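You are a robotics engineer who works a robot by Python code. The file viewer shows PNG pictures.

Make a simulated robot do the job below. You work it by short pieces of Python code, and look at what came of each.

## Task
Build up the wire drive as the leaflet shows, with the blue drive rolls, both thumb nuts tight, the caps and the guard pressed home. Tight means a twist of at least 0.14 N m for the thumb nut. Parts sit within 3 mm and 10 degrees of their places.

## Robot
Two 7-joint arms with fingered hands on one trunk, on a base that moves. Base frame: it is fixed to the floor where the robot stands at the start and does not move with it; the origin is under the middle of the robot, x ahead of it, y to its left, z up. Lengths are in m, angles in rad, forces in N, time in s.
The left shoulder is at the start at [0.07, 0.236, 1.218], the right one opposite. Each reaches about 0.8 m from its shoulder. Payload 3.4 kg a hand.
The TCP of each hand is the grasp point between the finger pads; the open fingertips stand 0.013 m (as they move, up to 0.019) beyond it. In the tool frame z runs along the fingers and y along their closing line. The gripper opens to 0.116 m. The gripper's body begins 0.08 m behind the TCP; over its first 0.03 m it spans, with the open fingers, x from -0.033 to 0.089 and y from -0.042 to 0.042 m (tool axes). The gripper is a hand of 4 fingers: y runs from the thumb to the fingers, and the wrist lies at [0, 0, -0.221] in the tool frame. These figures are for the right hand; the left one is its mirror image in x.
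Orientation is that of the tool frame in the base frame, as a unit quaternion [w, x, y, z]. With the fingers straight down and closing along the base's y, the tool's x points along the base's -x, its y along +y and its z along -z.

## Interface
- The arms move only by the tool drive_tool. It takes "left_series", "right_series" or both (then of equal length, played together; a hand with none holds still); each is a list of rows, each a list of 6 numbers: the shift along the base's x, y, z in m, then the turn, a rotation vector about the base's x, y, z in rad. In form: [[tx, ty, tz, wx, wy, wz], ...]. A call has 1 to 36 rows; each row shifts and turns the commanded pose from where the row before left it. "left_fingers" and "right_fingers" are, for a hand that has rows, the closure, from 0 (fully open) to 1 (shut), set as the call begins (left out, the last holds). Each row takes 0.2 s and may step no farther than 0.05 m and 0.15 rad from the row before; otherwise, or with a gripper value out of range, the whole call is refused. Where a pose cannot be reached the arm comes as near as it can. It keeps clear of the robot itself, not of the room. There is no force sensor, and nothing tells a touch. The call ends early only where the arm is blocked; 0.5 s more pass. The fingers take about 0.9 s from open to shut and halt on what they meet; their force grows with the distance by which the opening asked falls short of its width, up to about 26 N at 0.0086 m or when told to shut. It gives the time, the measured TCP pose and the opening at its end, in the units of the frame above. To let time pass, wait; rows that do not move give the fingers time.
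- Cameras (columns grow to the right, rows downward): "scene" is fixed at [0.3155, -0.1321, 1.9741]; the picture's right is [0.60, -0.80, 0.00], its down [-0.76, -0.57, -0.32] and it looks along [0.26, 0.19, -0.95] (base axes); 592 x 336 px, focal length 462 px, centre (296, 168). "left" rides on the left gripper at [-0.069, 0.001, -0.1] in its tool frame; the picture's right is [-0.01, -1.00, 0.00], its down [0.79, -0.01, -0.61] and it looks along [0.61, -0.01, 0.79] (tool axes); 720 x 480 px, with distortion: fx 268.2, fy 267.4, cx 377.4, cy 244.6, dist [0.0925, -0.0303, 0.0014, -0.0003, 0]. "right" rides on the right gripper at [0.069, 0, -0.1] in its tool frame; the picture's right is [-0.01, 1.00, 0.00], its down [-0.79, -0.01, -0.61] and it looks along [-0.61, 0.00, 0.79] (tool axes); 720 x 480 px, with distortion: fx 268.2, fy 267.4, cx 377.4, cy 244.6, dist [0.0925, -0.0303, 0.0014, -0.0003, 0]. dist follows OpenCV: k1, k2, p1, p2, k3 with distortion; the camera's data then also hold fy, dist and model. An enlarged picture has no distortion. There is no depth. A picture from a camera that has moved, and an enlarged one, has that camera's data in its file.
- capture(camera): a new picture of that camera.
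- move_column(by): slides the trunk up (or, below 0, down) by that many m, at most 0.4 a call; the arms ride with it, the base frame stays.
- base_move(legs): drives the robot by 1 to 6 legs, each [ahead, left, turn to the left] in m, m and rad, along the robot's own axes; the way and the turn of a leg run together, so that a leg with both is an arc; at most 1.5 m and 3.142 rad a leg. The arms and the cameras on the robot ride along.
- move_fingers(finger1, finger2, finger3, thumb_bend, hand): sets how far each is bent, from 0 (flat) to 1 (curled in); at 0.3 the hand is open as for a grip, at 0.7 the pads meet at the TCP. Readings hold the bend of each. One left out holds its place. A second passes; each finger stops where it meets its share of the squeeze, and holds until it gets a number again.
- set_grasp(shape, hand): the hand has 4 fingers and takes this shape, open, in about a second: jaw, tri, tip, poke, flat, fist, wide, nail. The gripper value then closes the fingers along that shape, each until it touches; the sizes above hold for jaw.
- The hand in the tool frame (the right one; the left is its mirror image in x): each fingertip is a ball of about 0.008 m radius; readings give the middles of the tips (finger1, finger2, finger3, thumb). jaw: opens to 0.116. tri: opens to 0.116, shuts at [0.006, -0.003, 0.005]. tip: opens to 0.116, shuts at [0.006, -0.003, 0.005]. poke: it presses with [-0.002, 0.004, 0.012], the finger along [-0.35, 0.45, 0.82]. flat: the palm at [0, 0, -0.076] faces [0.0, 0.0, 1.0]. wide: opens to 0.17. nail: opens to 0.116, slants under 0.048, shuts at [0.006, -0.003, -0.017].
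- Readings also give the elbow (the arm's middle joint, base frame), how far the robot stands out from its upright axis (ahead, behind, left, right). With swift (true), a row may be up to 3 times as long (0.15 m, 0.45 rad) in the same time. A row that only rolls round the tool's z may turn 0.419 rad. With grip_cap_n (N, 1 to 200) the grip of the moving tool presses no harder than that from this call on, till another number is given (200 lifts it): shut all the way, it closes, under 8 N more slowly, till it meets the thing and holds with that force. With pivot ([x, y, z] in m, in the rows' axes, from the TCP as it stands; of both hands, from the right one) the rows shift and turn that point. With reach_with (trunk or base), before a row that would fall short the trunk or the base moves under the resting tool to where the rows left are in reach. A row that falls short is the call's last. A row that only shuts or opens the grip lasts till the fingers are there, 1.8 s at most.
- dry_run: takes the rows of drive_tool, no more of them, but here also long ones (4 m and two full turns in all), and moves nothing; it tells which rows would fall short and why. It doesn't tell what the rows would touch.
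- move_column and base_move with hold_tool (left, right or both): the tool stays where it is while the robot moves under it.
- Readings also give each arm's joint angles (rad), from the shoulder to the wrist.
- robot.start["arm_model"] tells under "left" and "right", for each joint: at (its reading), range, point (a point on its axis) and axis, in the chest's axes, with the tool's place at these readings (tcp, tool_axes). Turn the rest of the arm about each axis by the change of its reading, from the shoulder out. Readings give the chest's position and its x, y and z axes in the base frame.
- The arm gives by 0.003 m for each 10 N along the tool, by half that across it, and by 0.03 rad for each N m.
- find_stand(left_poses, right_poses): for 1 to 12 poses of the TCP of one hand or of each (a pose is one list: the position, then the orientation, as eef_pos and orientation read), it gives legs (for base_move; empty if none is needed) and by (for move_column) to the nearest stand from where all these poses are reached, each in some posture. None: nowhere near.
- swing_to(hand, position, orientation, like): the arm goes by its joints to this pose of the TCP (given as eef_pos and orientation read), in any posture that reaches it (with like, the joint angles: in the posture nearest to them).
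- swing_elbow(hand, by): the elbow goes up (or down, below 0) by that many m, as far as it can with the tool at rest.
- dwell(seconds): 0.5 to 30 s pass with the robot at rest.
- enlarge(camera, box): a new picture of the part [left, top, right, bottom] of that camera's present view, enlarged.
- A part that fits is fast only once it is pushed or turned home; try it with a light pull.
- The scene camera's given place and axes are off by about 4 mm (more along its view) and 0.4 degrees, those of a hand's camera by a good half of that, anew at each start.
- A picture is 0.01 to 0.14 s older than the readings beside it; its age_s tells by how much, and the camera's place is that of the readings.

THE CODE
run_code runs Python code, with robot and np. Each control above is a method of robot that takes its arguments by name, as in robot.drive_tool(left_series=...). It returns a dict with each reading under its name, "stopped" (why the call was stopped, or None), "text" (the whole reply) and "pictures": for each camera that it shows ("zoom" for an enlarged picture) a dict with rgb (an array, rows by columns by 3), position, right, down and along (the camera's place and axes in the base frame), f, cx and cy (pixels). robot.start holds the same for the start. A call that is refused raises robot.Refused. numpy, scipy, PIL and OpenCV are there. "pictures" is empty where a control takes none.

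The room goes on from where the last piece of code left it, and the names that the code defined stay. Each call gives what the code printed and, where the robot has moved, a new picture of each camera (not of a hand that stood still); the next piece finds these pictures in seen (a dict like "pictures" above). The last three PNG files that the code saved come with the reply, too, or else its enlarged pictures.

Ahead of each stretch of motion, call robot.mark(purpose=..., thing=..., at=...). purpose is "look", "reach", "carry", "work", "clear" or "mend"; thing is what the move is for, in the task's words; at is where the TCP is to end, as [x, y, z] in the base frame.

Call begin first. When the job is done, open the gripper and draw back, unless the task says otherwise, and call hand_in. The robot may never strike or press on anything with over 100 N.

Request:
begin()

```text
The code runs in /workdir/runs/start0.
time: 0.0
left_eef_pos: [0.5115, 0.1869, 1.1695]
left_orientation: [0.0, 0.0, 1.0, -0.001]
left_width: 0.1163
left_shape: jaw
left_bend: [0.3, 0.3, 0.3, 0.3]
left_fingertips: [[-0.0188, 0.0658, 0.0051], [0.0189, 0.0656, 0.005], [0.019, -0.0662, 0.0042], [-0.0187, -0.0654, 0.0052]]
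left_joint angles: [1.74, 0.627, -1.264, 1.426, -1.487, 1.99, -0.733]
left_elbow: [0.3027, 0.3729, 1.2659]
right_eef_pos: [0.3801, -0.1585, 1.1498]
right_orientation: [-0.001, 0.0, 1.0, -0.001]
right_width: 0.1157
right_shape: jaw
right_bend: [0.3, 0.3, 0.3, 0.3]
right_fingertips: [[0.0186, 0.0669, 0.0043], [-0.0189, 0.0661, 0.0049], [-0.0191, -0.0661, 0.0044], [0.018, -0.0658, 0.0051]]
right_joint angles: [-0.33, 2.557, 0.695, 2.044, -0.688, 1.281, 2.429]
right_elbow: [0.1664, -0.3714, 1.4358]
trunk travel left (down, up): [-0.725, 0.215]
robot x, y, heading: [-0.0008, -0.0037, -0.004]
stands out: [0.608, 0.263, 0.448, 0.445]
chest position: [0.0027, -0.0006, 1.2193]
chest axes: [[1.0, 0.0, -0.0027], [0.0, 1.0, -0.0001], [0.0027, 0.0001, 1.0]]
at 0 s; pictures: scene, right, left
```

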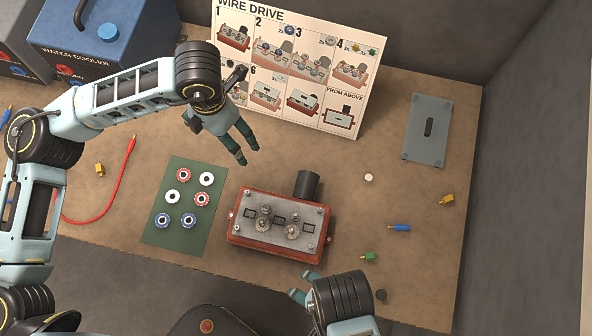

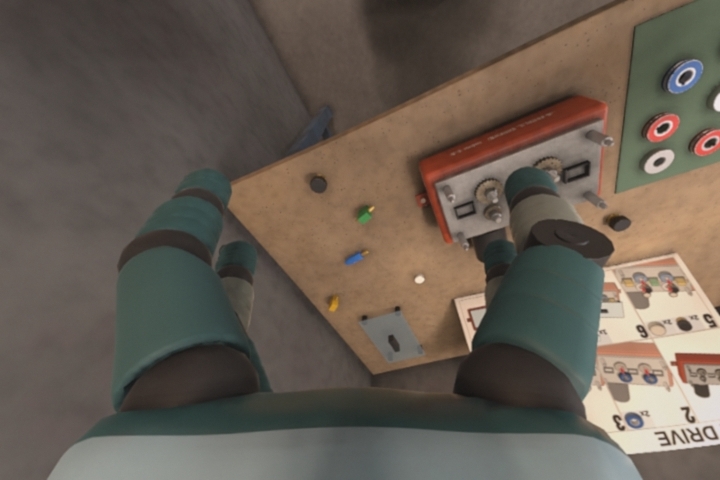

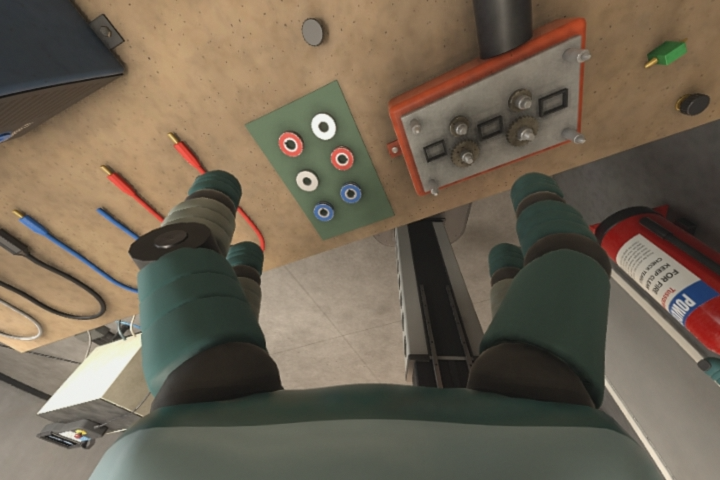

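```python
import os
from PIL import Image
print(robot.start.keys())
for k,v in robot.start['pictures'].items():
    print(k,{a:b for a,b in v.items() if a!='rgb'})
print(robot.start['arm_model'])
def zoom(cam,box,name):
    r=robot.enlarge(camera=cam,box=box)
    p=r['pictures']['zoom']
    Image.fromarray(p['rgb']).save(name+'.png')
    print(name,p['rgb'].shape,{a:b for a,b in p.items() if a!='rgb'})
    return p
z1=zoom('scene',[205,0,395,145],'z1')
z2=zoom('scene',[215,165,345,275],'z2')
z3=zoom('scene',[135,145,245,260],'z3')
```

```text
dict_keys(['stopped', 'text', 'time', 'left_eef_pos', 'left_orientation', 'left_width', 'left_shape', 'left_bend', 'left_fingertips', 'left_joint angles', 'left_elbow', 'right_eef_pos', 'right_orientation', 'right_width', 'right_shape', 'right_bend', 'right_fingertips', 'right_joint angles', 'right_elbow', 'trunk travel left (down, up)', 'robot x, y, heading', 'stands out', 'chest position', 'chest axes', 'pictures', 'arm_model'])
scene {'position': array([ 0.3155, -0.1321,  1.9741]), 'right': array([ 0.5978, -0.8016,  0.    ]), 'down': array([-0.7583, -0.5655, -0.3245]), 'along': array([ 0.2601,  0.194 , -0.9459]), 'f': 461.6, 'cx': 296.0, 'cy': 168.0, 'age_s': 0.047}
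right {'position': array([ 0.309 , -0.1568,  1.25  ]), 'right': array([ 8.9e-03,  1.0e+00, -1.0e-04]), 'down': array([ 0.7962, -0.007 ,  0.605 ]), 'along': array([ 0.605 , -0.0054, -0.7962]), 'f': 268.2, 'cx': 377.4, 'cy': 244.6, 'fy': 267.4, 'dist': array([ 0.0925, -0.0303,  0.0014, -0.0003,  0.    ]), 'model': 'radial', 'age_s': 0.037}
left {'position': array([0.5822, 0.1887, 1.2691]), 'right': array([ 1.03e-02, -1.00e+00, -2.00e-04]), 'down': array([-0.7941, -0.0084,  0.6077]), 'along': array([-0.6077, -0.0061, -0.7942]), 'f': 268.2, 'cx': 377.4, 'cy': 244.6, 'fy': 267.4, 'dist': array([ 0.0925, -0.0303,  0.0014, -0.0003,  0.    ]), 'model': 'radial', 'age_s': 0.042}
{'left': {'at': [1.73957, 0.62605, -1.26275, 1.42541, -1.4872, 1.99037, -0.73251], 'range': [[-1.15192, 2.96706], [-0.40143, 2.56563], [-2.56563, 2.56563], [0.03491, 2.51327], [-2.86234, 2.86234], [-2.00713, 2.00713], [-3.00197, 3.00197]], 'point': [[0.0668, 0.1691, 0.0003], [0.0668, 0.236, 0.0003], [0.1323, 0.2841, 0.0116], [0.2994, 0.3741, 0.0494], [0.3791, 0.328, 0.0915], [0.5048, 0.1878, 0.1761], [0.505, 0.1878, 0.1211]], 'axis': [[0.0, -1.0, -0.0001], [-0.1706, -0.0001, 0.9853], [-0.7985, -0.5859, -0.1383], [0.3376, -0.2456, -0.9087], [-0.6089, 0.6792, -0.4098], [0.7435, 0.6687, 0.0036], [-0.0045, -0.0004, 1.0]], 'slides': [False, False, False, False, False, False, False], 'tcp': [0.5058, 0.1879, -0.0454], 'tool_axes': [[-1.0, 0.0001, -0.0045], [0.0001, 1.0, 0.0005], [0.0045, 0.0004, -1.0]]}, 'right': {'at': [-0.33022, 2.55691, 0.69429, 2.04343, -0.68818, 1.2816, 2.42985], 'range': [[-1.15192, 2.96706], [-0.40143, 2.56563], [-2.56563, 2.56563], [0.03491, 2.51327], [-2.86234, 2.86234], [-2.00713, 2.00713], [-3.00197, 3.00197]], 'point': [[0.0668, -0.1693, 0.0003], [0.0668, -0.2362, 0.0003], [0.0888, -0.2815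, 0.065], [0.1642, -0.3718, 0.2187], [0.243, -0.3084, 0.2126], [0.3723, -0.1585, 0.1544], [0.3725, -0.1585, 0.0994]], 'axis': [[0.0, -1.0, -0.0001], [-0.9468, 0.0, 0.3217], [0.2683, -0.5519, 0.7896], [-0.4694, 0.6408, 0.6075], [0.6268, 0.7264, -0.2819], [-0.7575, 0.6528, -0.0025], [0.0041, 0.001, -1.0]], 'slides': [False, False, False, False, False, False, False], 'tcp': [0.3732, -0.1583, -0.067], 'tool_axes': [[-1.0, -0.0005, -0.0041], [-0.0005, 1.0, 0.001], [0.0041, 0.001, -1.0]]}}
z1 (336, 592, 3) {'position': array([ 0.3155, -0.1321,  1.9741]), 'right': array([ 0.5978, -0.8016,  0.    ]), 'down': array([-0.7583, -0.5655, -0.3245]), 'along': array([ 0.2601,  0.194 , -0.9459]), 'f': 1069.6, 'cx': 286.7, 'cy': 389.3, 'age_s': 0.047}
z2 (336, 592, 3) {'position': array([ 0.3155, -0.1321,  1.9741]), 'right': array([ 0.5978, -0.8016,  0.    ]), 'down': array([-0.7583, -0.5655, -0.3245]), 'along': array([ 0.2601,  0.194 , -0.9459]), 'f': 1409.9, 'cx': 344.9, 'cy': 9.2, 'age_s': 0.047}
z3 (336, 592, 3) {'position': array([ 0.3155, -0.1321,  1.9741]), 'right': array([ 0.5978, -0.8016,  0.    ]), 'down': array([-0.7583, -0.5655, -0.3245]), 'along': array([ 0.2601,  0.194 , -0.9459]), 'f': 1348.6, 'cx': 605.7, 'cy': 67.2, 'age_s': 0.047}
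at 0 s; pictures: z1.png, z2.png, z3.png
```

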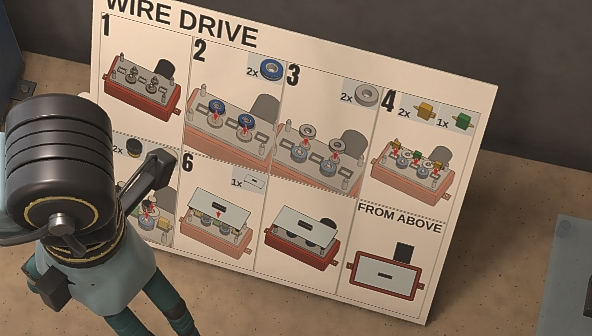

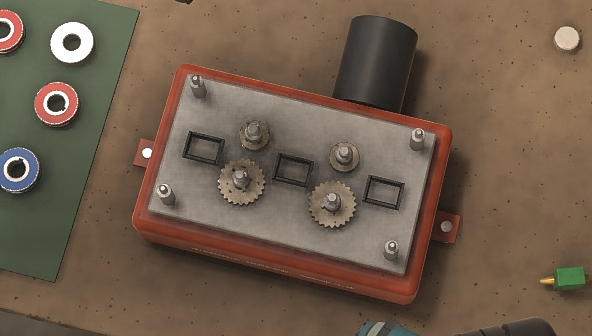

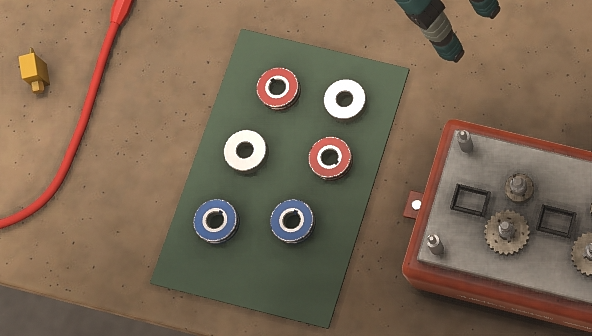

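```python
def zs(cam,box):
    return robot.enlarge(camera=cam,box=box)['pictures']['zoom']
def big(p,name,s=2):
    im=Image.fromarray(p['rgb']); im=im.resize((int(im.width*s),int(im.height*s)),Image.LANCZOS); im.save(name+'.png')
big(zs('scene',[245,15,335,75]),'a')
big(zs('scene',[310,30,400,90]),'b')
big(zs('scene',[225,60,325,120]),'c')
```

```text
at 0 s; pictures: a.png, b.png, c.png
```

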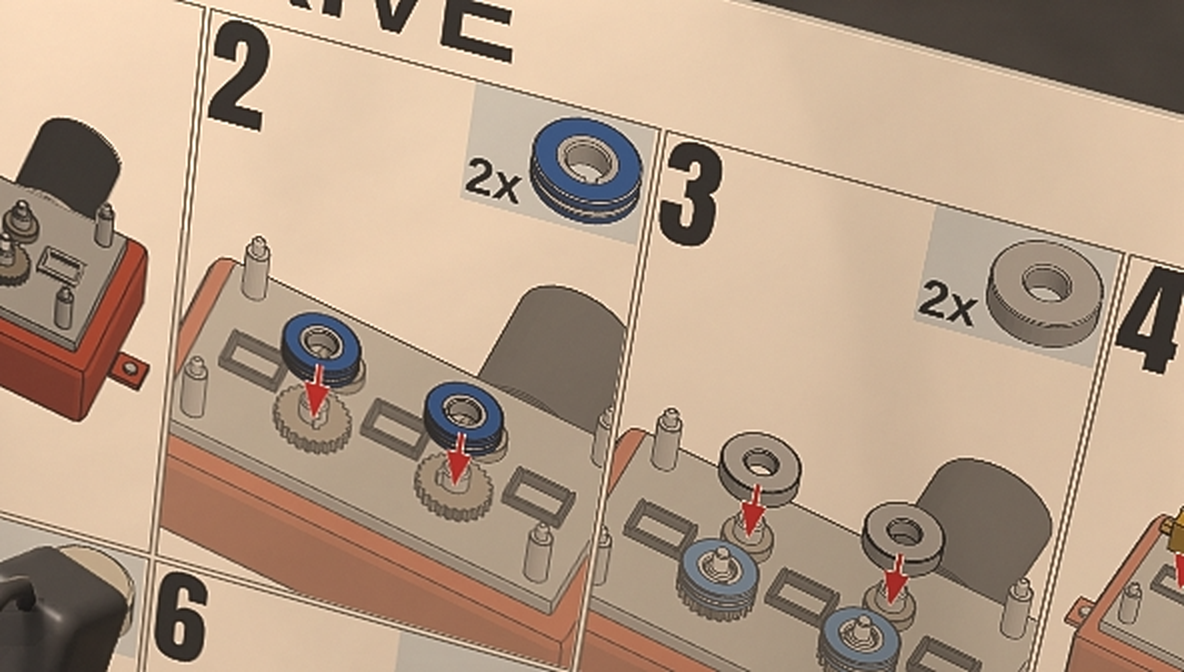

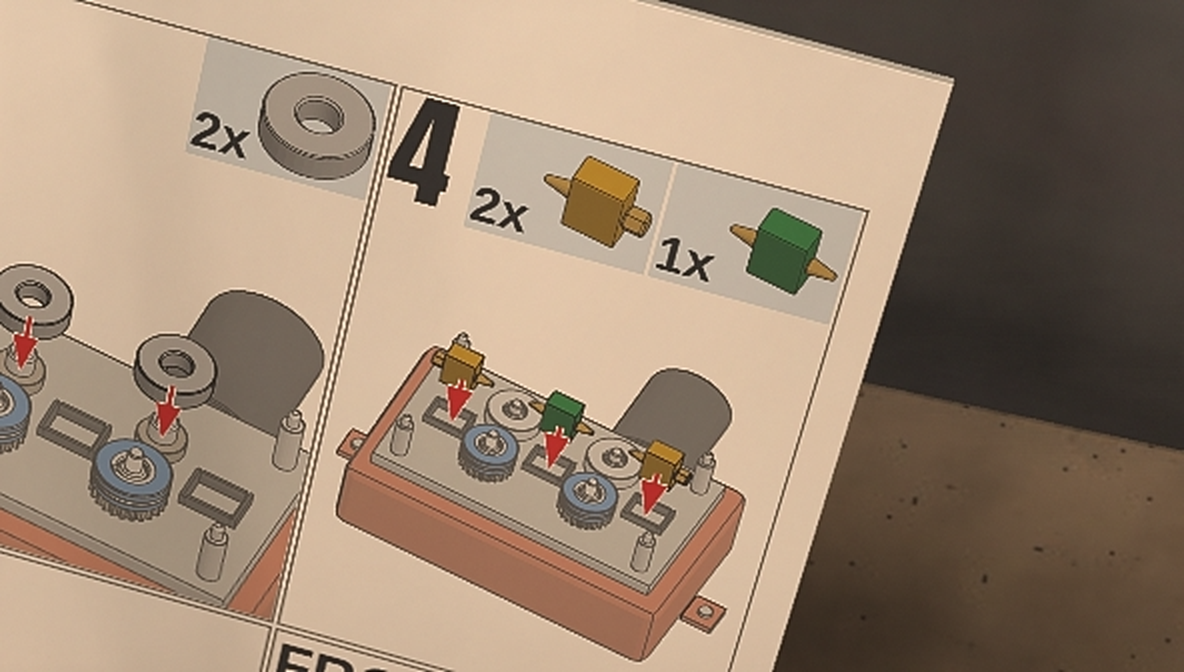

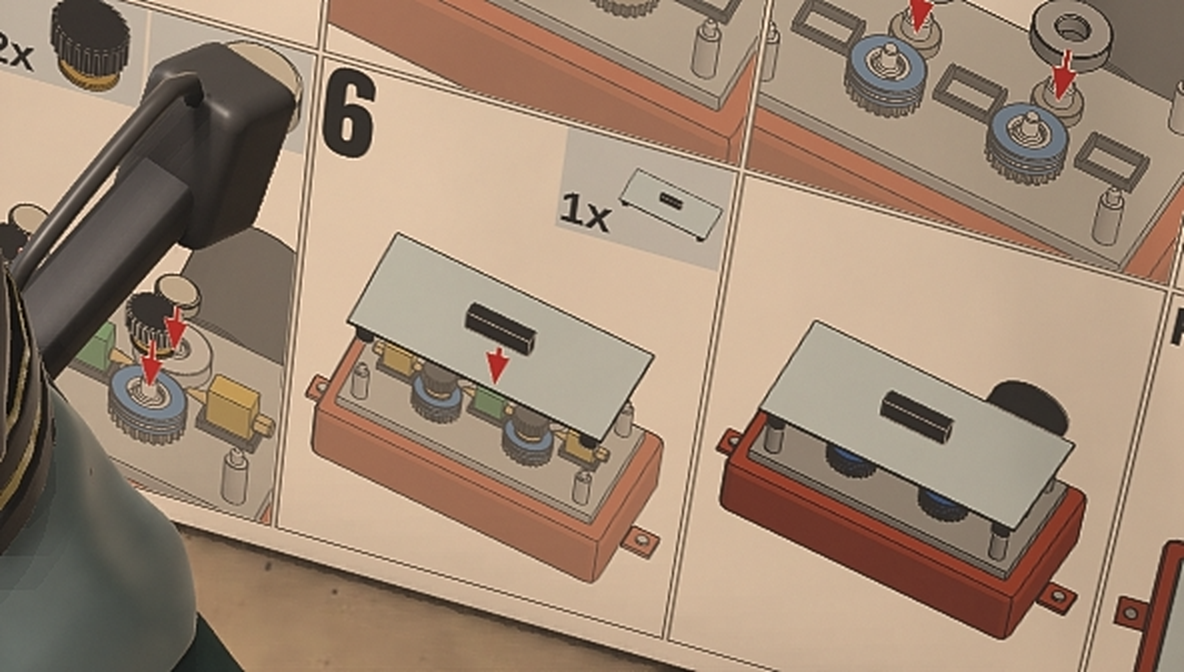

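```python
p=zs('right',[570,240,720,350]); im=Image.fromarray(p['rgb']).rotate(180); im.resize((im.width*2,im.height*2),Image.LANCZOS).save('a.png')
big(zs('scene',[290,75,390,140]),'b')
big(zs('scene',[330,150,470,310]),'c')
```

```text
at 0 s; pictures: a.png, b.png, c.png
```

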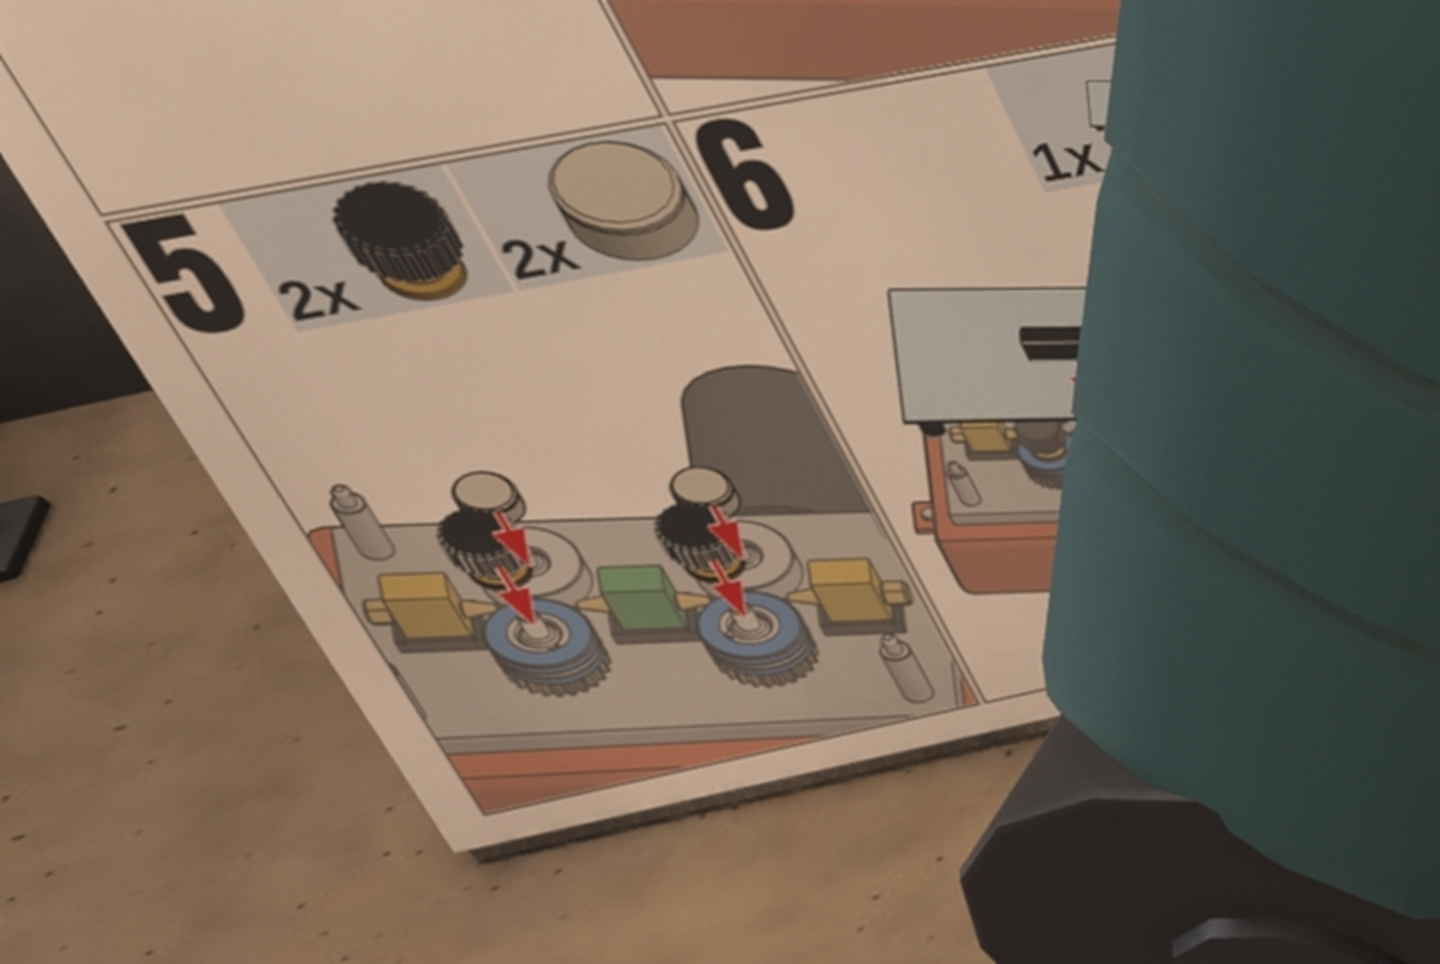

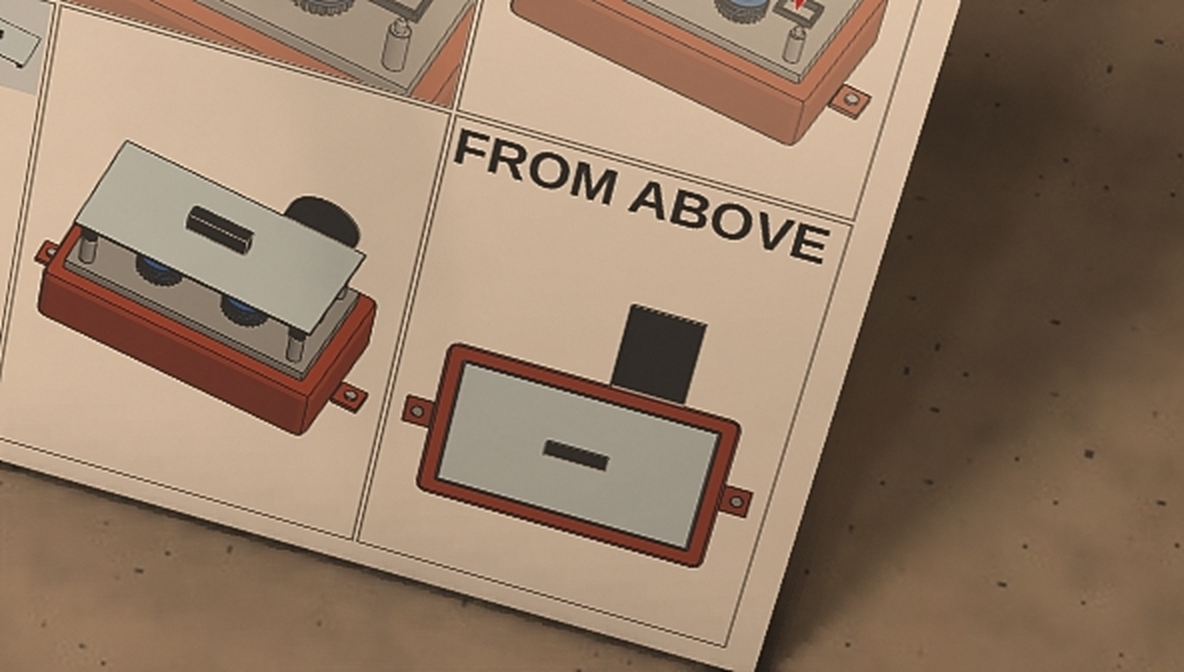

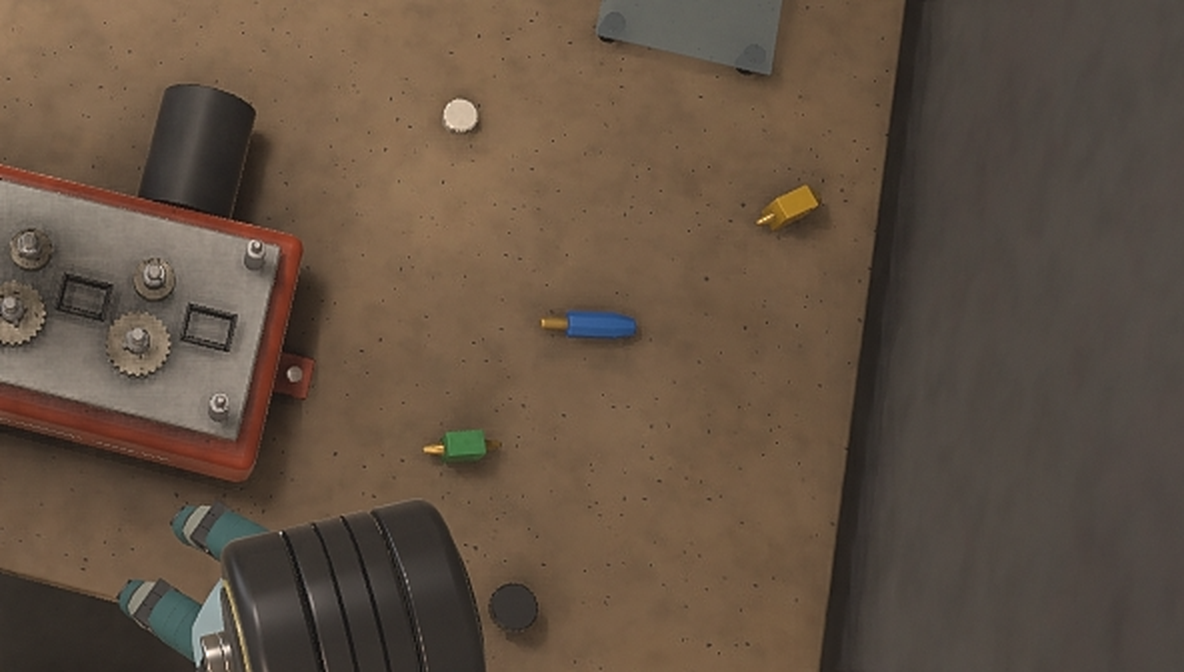

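```python
big(zs('scene',[0,0,240,180]),'a')
big(zs('scene',[0,100,240,280]),'b')
big(zs('right',[480,60,720,260]),'c',1.5)
```

```text
at 0 s; pictures: a.png, b.png, c.png
```

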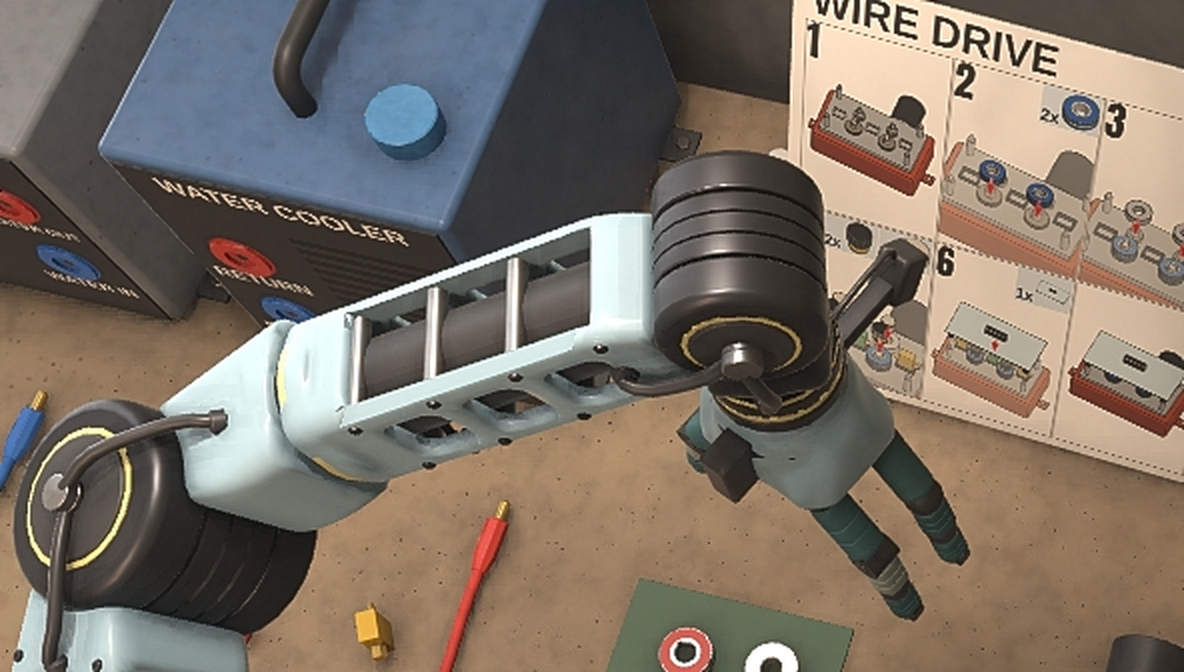

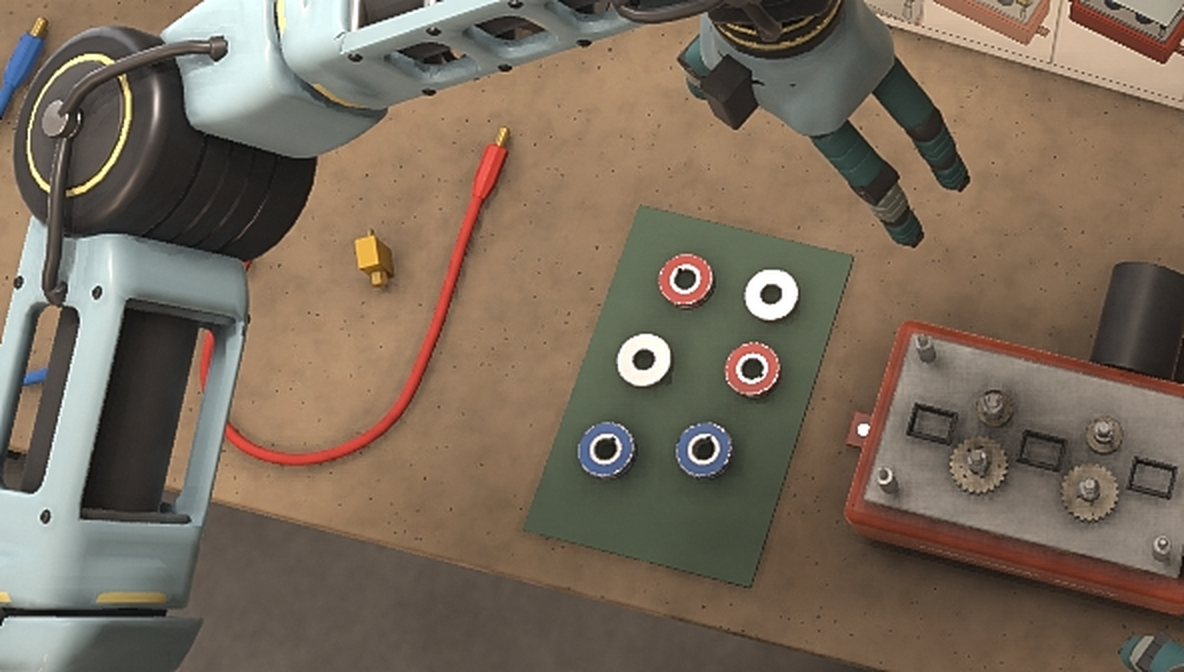

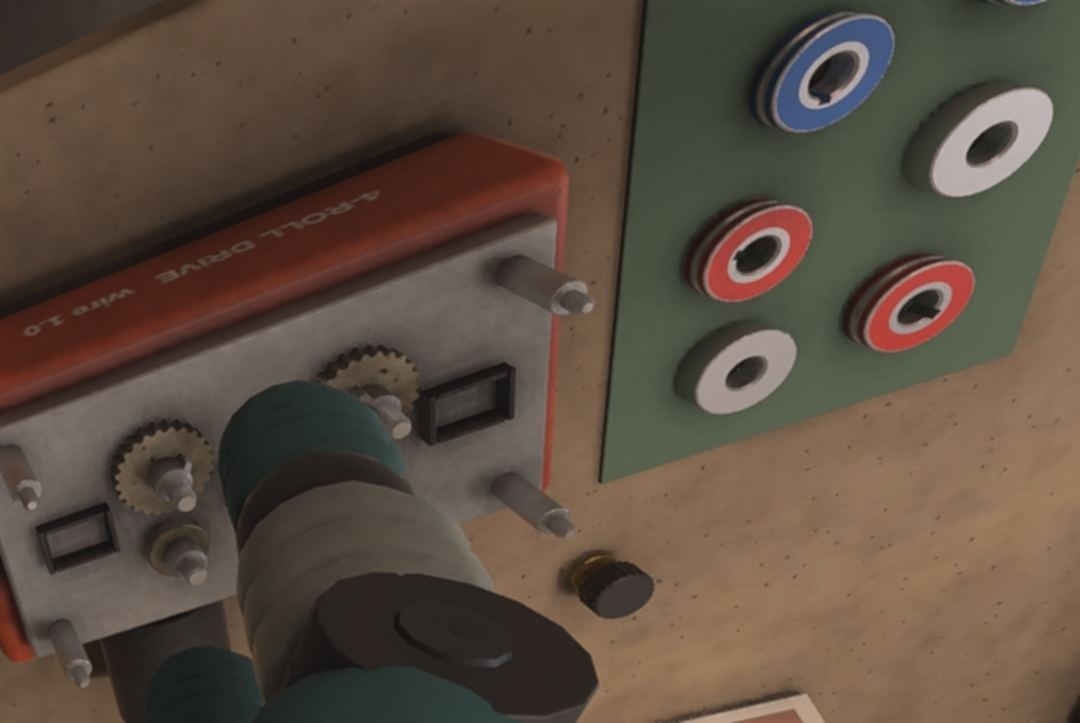

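```python
big(zs('scene',[160,25,220,65]),'a',1.5)
big(zs('left',[420,70,580,190]),'b',2)
big(zs('left',[270,100,390,240]),'c',2)
```

```text
at 0 s; pictures: a.png, b.png, c.png
```

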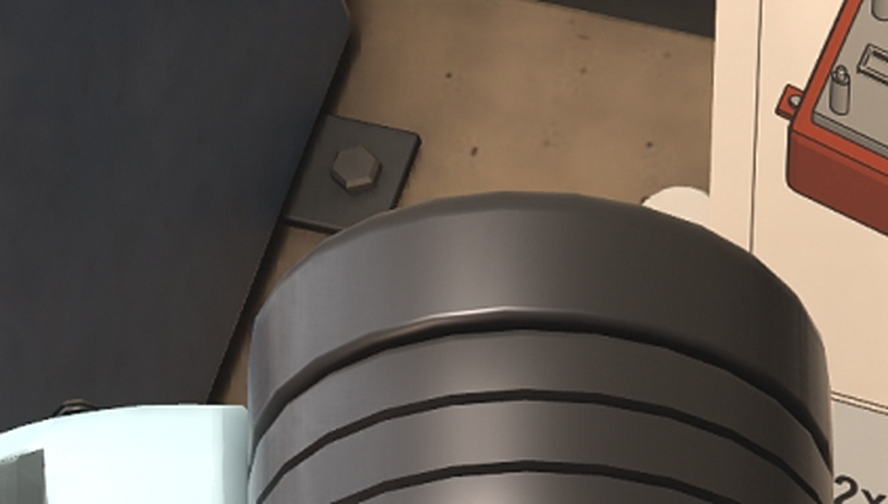

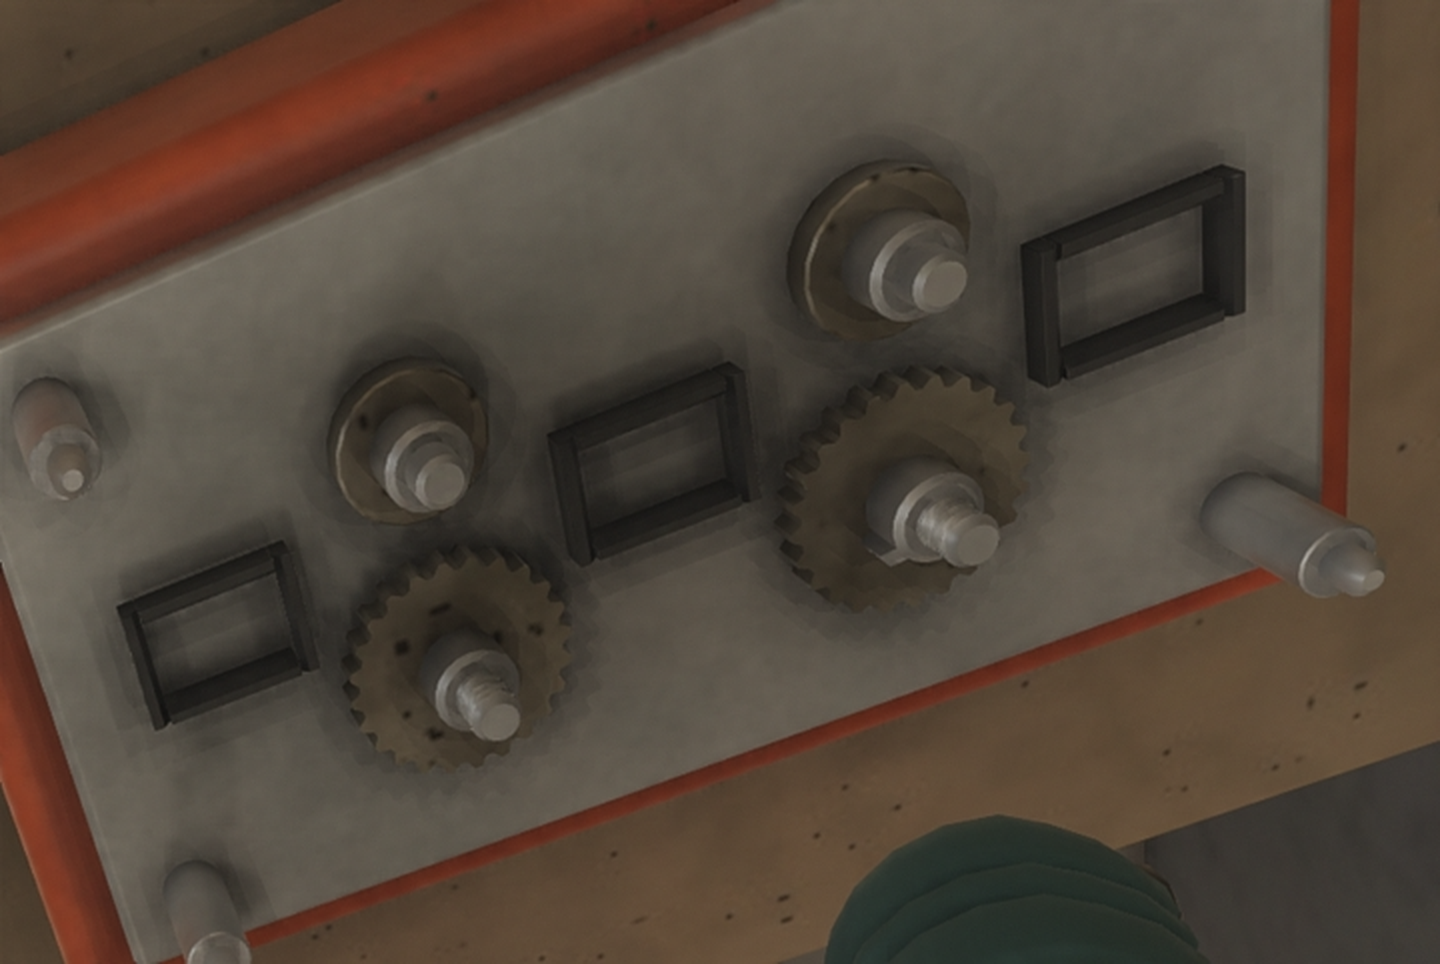

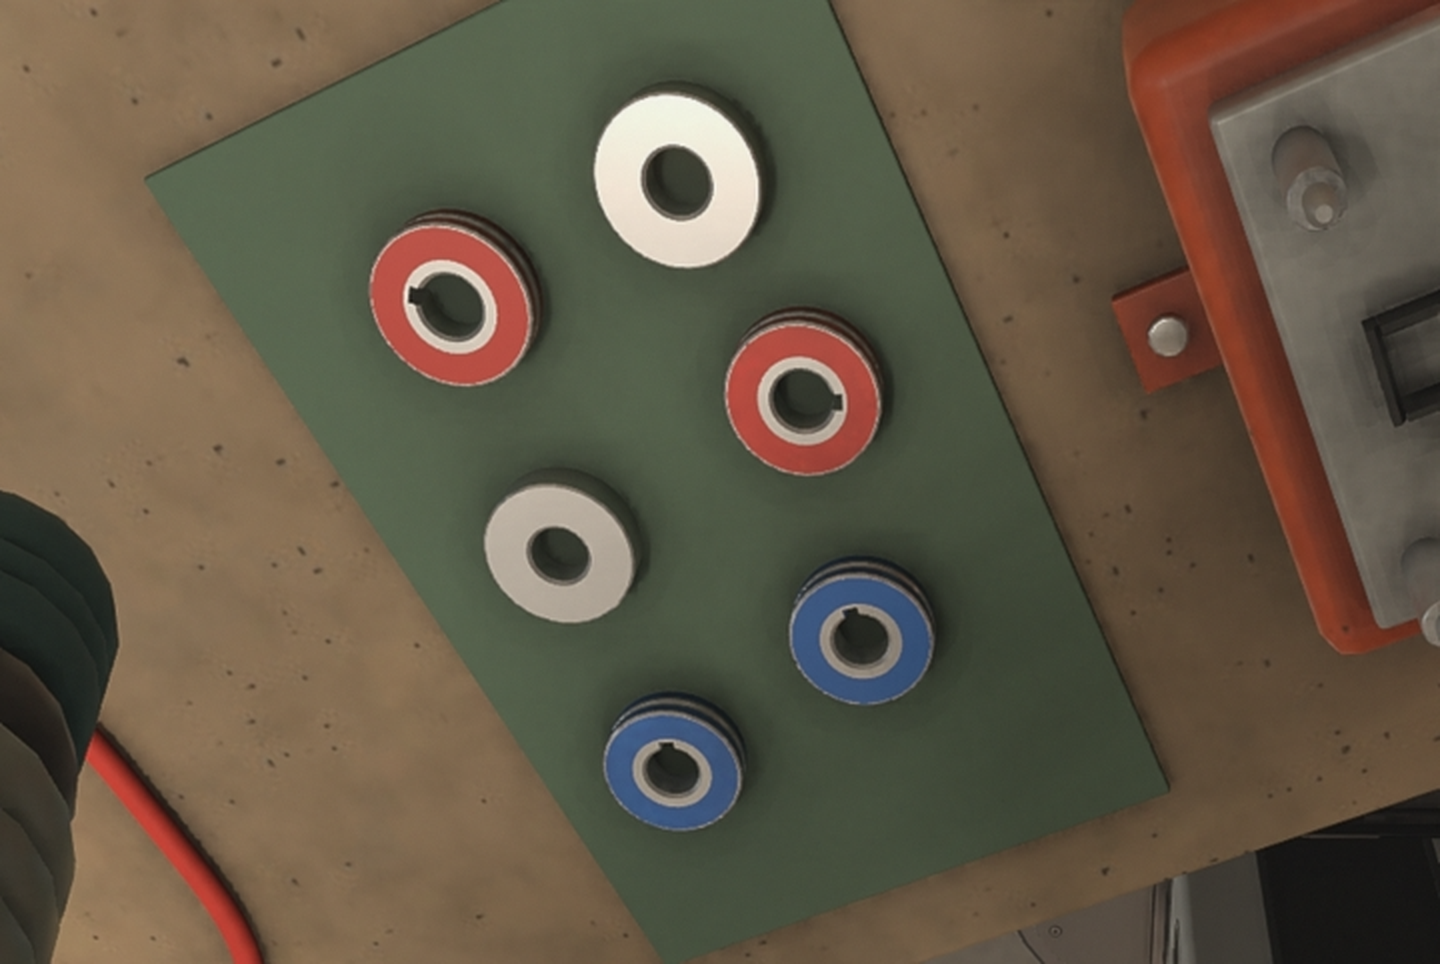

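```python
import cv2
from scipy.spatial.transform import Rotation as Rot
from scipy.optimize import least_squares
np.set_printoptions(precision=4,suppress=True,linewidth=160)
def Rcam(p):
    M=np.stack([p['right'],p['down'],p['along']],1)
    U,S,Vt=np.linalg.svd(M); return U@Vt
def normpt(p,u,v):
    if 'dist' in p and p['dist'] is not None and np.any(np.array(p['dist'])!=0):
        K=np.array([[p['f'],0,p['cx']],[0,p.get('fy',p['f']),p['cy']],[0,0,1.]])
        return cv2.undistortPointsIter(np.array([[[u,v]]],float),K,np.array(p['dist'],float),None,None,(3,100,1e-9))[0,0]
    return np.array([(u-p['cx'])/p['f'],(v-p['cy'])/p.get('fy',p['f'])])
def ray(p,u,v):
    x,y=normpt(p,u,v); d=Rcam(p)@np.array([x,y,1.]); return np.array(p['position'],float),d/np.linalg.norm(d)
def onz(p,u,v,z):
    o,d=ray(p,u,v); return o+d*(z-o[2])/d[2]
def tri(obs):
    A=np.zeros((3,3));b=np.zeros(3);R=[]
    for p,u,v in obs:
        o,d=ray(p,u,v);M=np.eye(3)-np.outer(d,d);A+=M;b+=M@o;R.append((o,M))
    X=np.linalg.solve(A,b); return X,[round(float(np.linalg.norm(M@(X-o)))*1000,2) for o,M in R]
def proj(p,X):
    X=np.atleast_2d(X); c=(X-p['position'])@Rcam(p); x=c[:,0]/c[:,2]; y=c[:,1]/c[:,2]
    if 'dist' in p and p['dist'] is not None:
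        k1,k2,p1,p2,k3=p['dist']; r2=x*x+y*y; s=1+k1*r2+k2*r2**2+k3*r2**3
        x,y=x*s+2*p1*x*y+p2*(r2+2*x*x),y*s+p1*(r2+2*y*y)+2*p2*x*y
    return np.stack([x*p['f']+p['cx'],y*p.get('fy',p['f'])+p['cy']],1)
S0=robot.start['pictures']
zL=zs('left',[400,30,610,200]); zR=zs('right',[430,110,630,260]); zS=zs('scene',[225,180,335,260])
big(zL,'a',2);big(zR,'b',2);big(zS,'c',2)
for z in (zL,zR,zS): print({a:b for a,b in z.items() if a!='rgb'})
```

```text
{'position': array([0.5822, 0.1887, 1.2691]), 'right': array([ 0.0103, -1.    , -0.0002]), 'down': array([-0.7941, -0.0084,  0.6077]), 'along': array([-0.6077, -0.0061, -0.7942]), 'f': 789.3, 'cx': 1.8, 'cy': 608.2, 'age_s': 0.042}
{'position': array([ 0.309 , -0.1568,  1.25  ]), 'right': array([ 0.0089,  1.    , -0.0001]), 'down': array([ 0.7962, -0.007 ,  0.605 ]), 'along': array([ 0.605 , -0.0054, -0.7962]), 'f': 876.1, 'cx': -115.7, 'cy': 431.9, 'age_s': 0.037}
{'position': array([ 0.3155, -0.1321,  1.9741]), 'right': array([ 0.5978, -0.8016,  0.    ]), 'down': array([-0.7583, -0.5655, -0.3245]), 'along': array([ 0.2601,  0.194 , -0.9459]), 'f': 1938.6, 'cx': 363.2, 'cy': -50.4, 'age_s': 0.047}
at 0 s; pictures: a.png, b.png, c.png
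```

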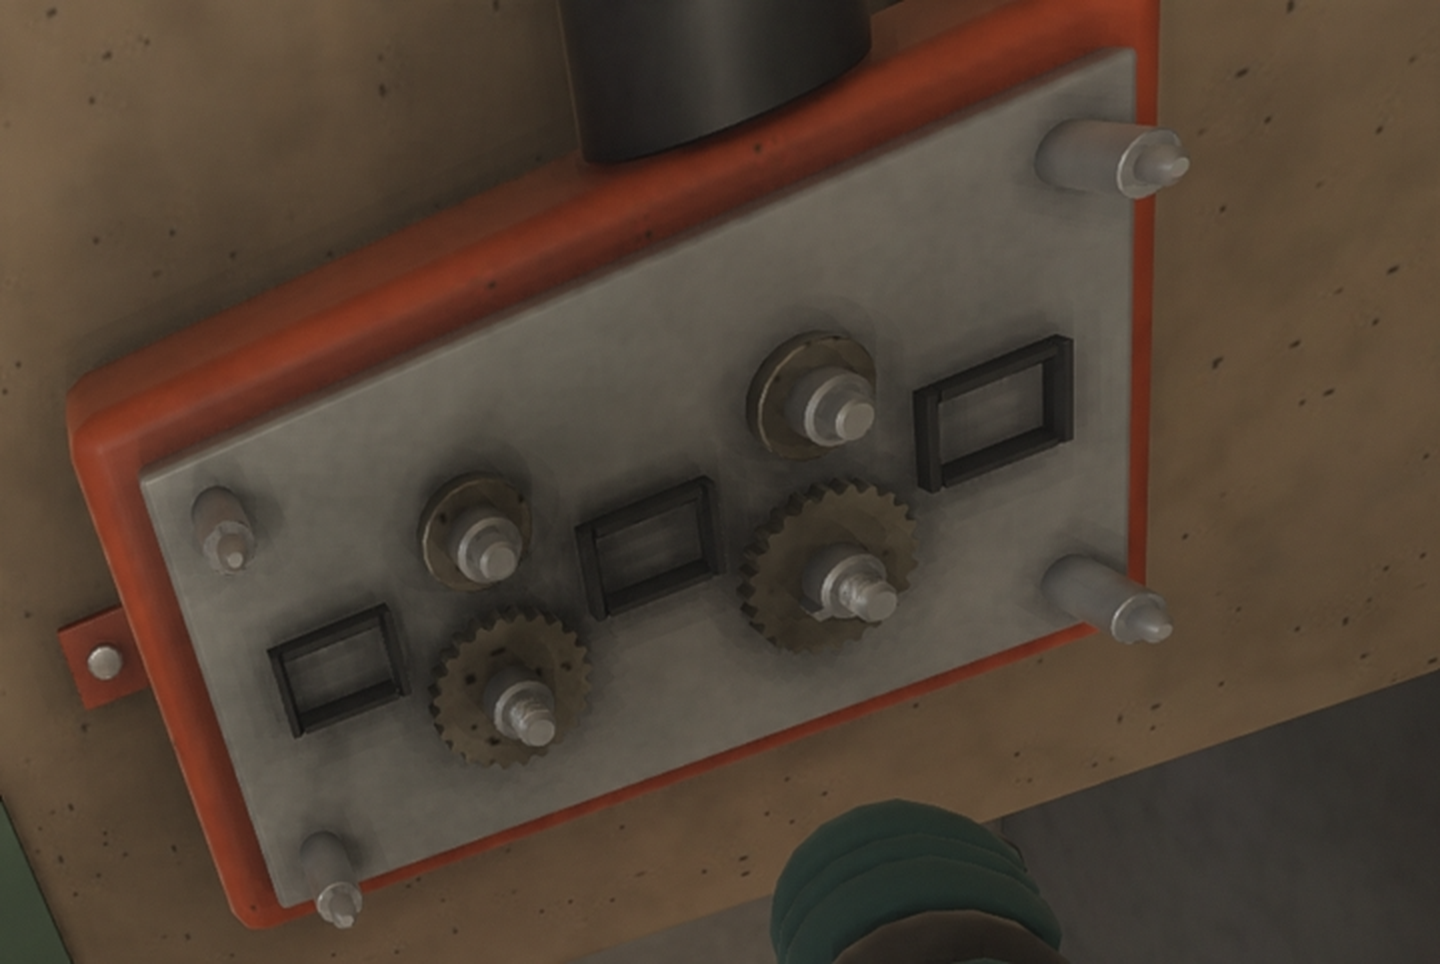

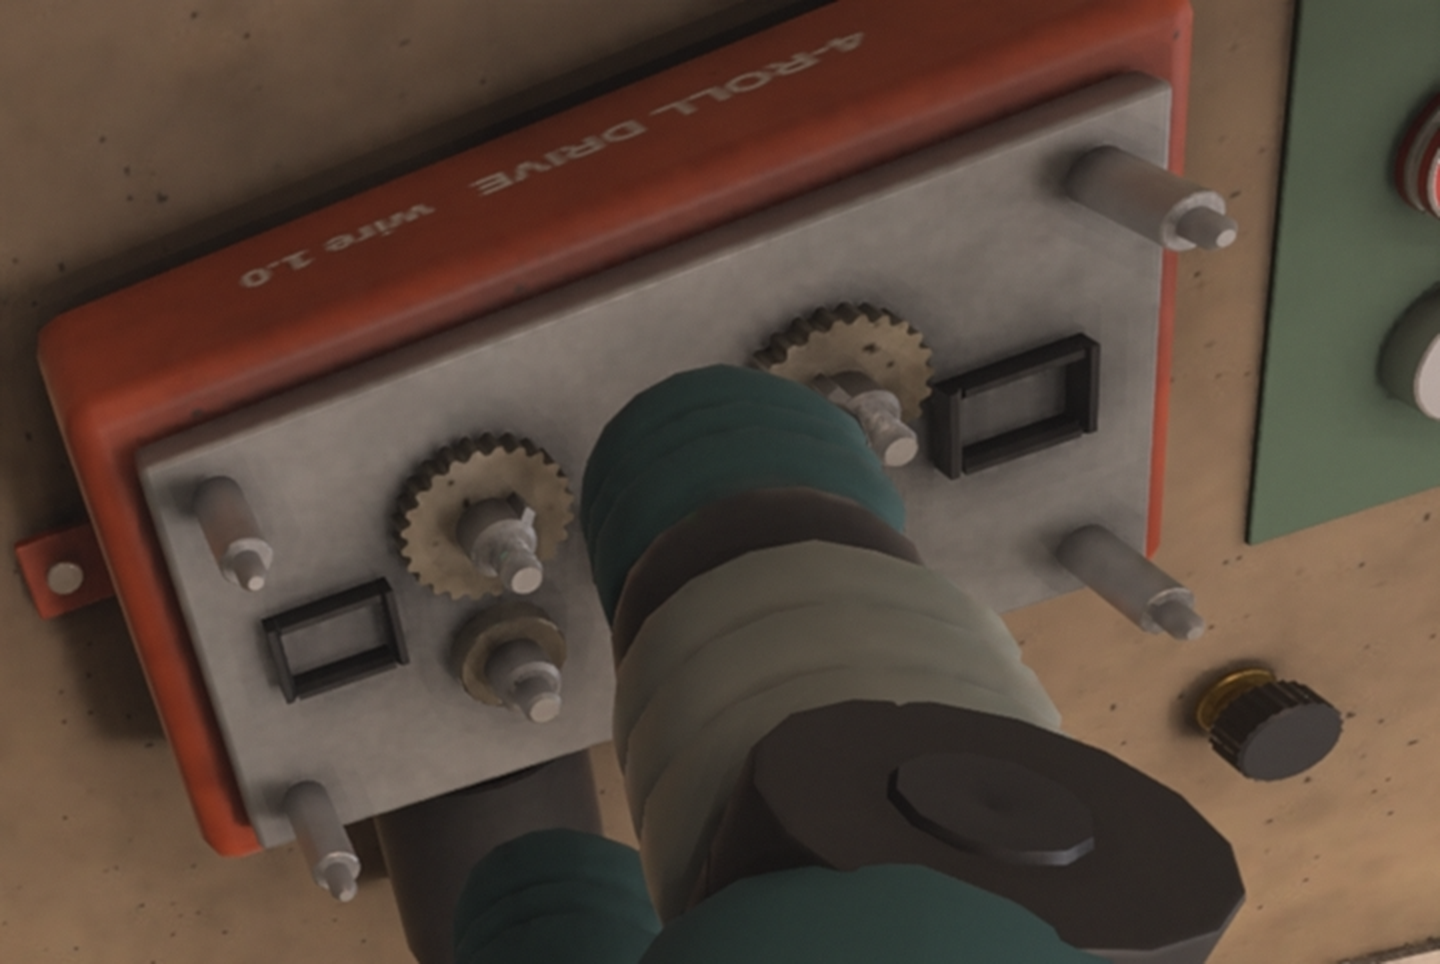

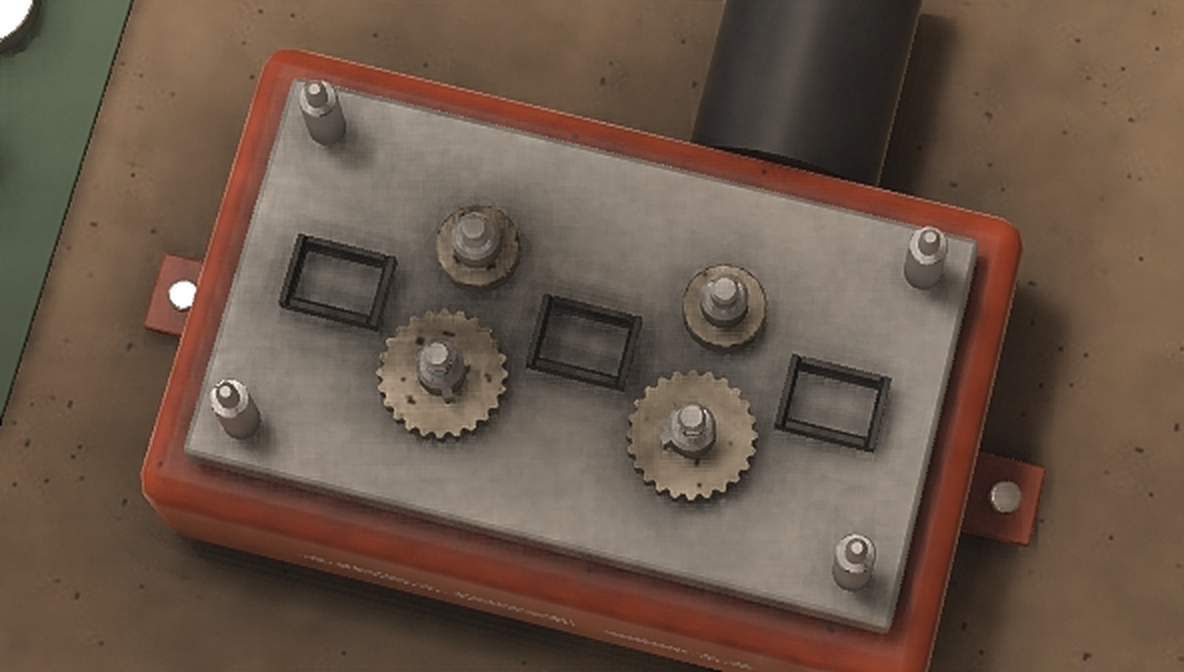

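```python
L={'BL':(233,558),'BR':(1181,164),'FL':(343,921),'FR':(1164,631),'PL':(499,563),'PR':(855,419),'DL':(538,730),'DR':(879,603),'sL':(104,661),'cBL':(141,480),'cBR':(1134,48),'cFL':(283,908)}
Rr={'FL':(1225,235),'FR':(254,581),'BL':(1193,632),'BR':(345,893),'DL':(900,449),'DR':(526,577),'PR':(544,706),'sR':(65,577),'cFR':(139,464),'cFL':(1171,88),'cBR':(262,847)}
Sc={'BL':(316,89),'BR':(930,237),'FL':(227,388),'FR':(857,546),'PL':(474,225),'PR':(725,289),'DL':(437,353),'DR':(692,416),'sL':(183,294),'sR':(1005,496),'cBL':(296,80),'cBR':(977,240),'cFL':(186,451),'cFR':(888,629)}
for k in Sc:
    obs=[(z,d[k][0]/2,d[k][1]/2) for z,d in ((zL,L),(zR,Rr),(zS,Sc)) if k in d]
    print(k,*tri(obs), tri(obs[:2]) if len(obs)==3 else '')
```

```text
BL [0.4922 0.1403 0.9285] [0.65, 2.7, 3.12] (array([0.4938, 0.14  , 0.9291]), [1.09, 1.09])
BR [ 0.5607 -0.0233  0.9286] [1.45, 2.39, 3.5] (array([ 0.5626, -0.0241,  0.9281]), [0.71, 0.71])
FL [0.4105 0.1065 0.9286] [0.32, 2.15, 2.45] (array([0.4119, 0.1061, 0.9291]), [0.81, 0.81])
FR [ 0.4791 -0.0576  0.9288] [1.1, 2.27, 3.2] (array([ 0.4806, -0.0583,  0.9285]), [0.7, 0.7])
PL [0.4879 0.0829 0.9161] [1.57, 1.57] 
PR [0.5169 0.0154 0.9169] [1.0, 2.38, 3.14] (array([0.5186, 0.015 , 0.9169]), [0.86, 0.86])
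DL [0.4541 0.0678 0.9219] [0.9, 2.33, 3.14] (array([0.4557, 0.0675, 0.9224]), [0.66, 0.66])
DR [0.4822 0.0007 0.9217] [1.11, 2.25, 3.21] (array([0.4838, 0.0004, 0.9219]), [0.66, 0.66])
sL [0.4339 0.1603 0.8167] [2.03, 2.03] 
sR [ 0.5299 -0.0778  0.833 ] [2.39, 2.39] 
cBL [0.4964 0.158  0.8831] [1.67, 1.67] 
cBR [ 0.5772 -0.0307  0.8884] [1.22, 2.64, 3.42] (array([ 0.5791, -0.0316,  0.8877]), [0.95, 0.95])
cFL [0.3941 0.1135 0.8897] [0.75, 2.73, 3.39] (array([0.3961, 0.1131, 0.8908]), [0.73, 0.73])
cFR [ 0.4689 -0.0762  0.8962] [2.31, 2.31]
at 0 s; pictures: none, as the robot has not moved
```

```python
zL2=zs('left',[240,75,400,245]); zR2=zs('right',[600,0,720,200]); zS2=zs('scene',[135,150,235,260])
big(zL2,'a',2);big(zR2,'b',2);big(zS2,'c',2)
```

```text
at 0 s; pictures: a.png, b.png, c.png
```

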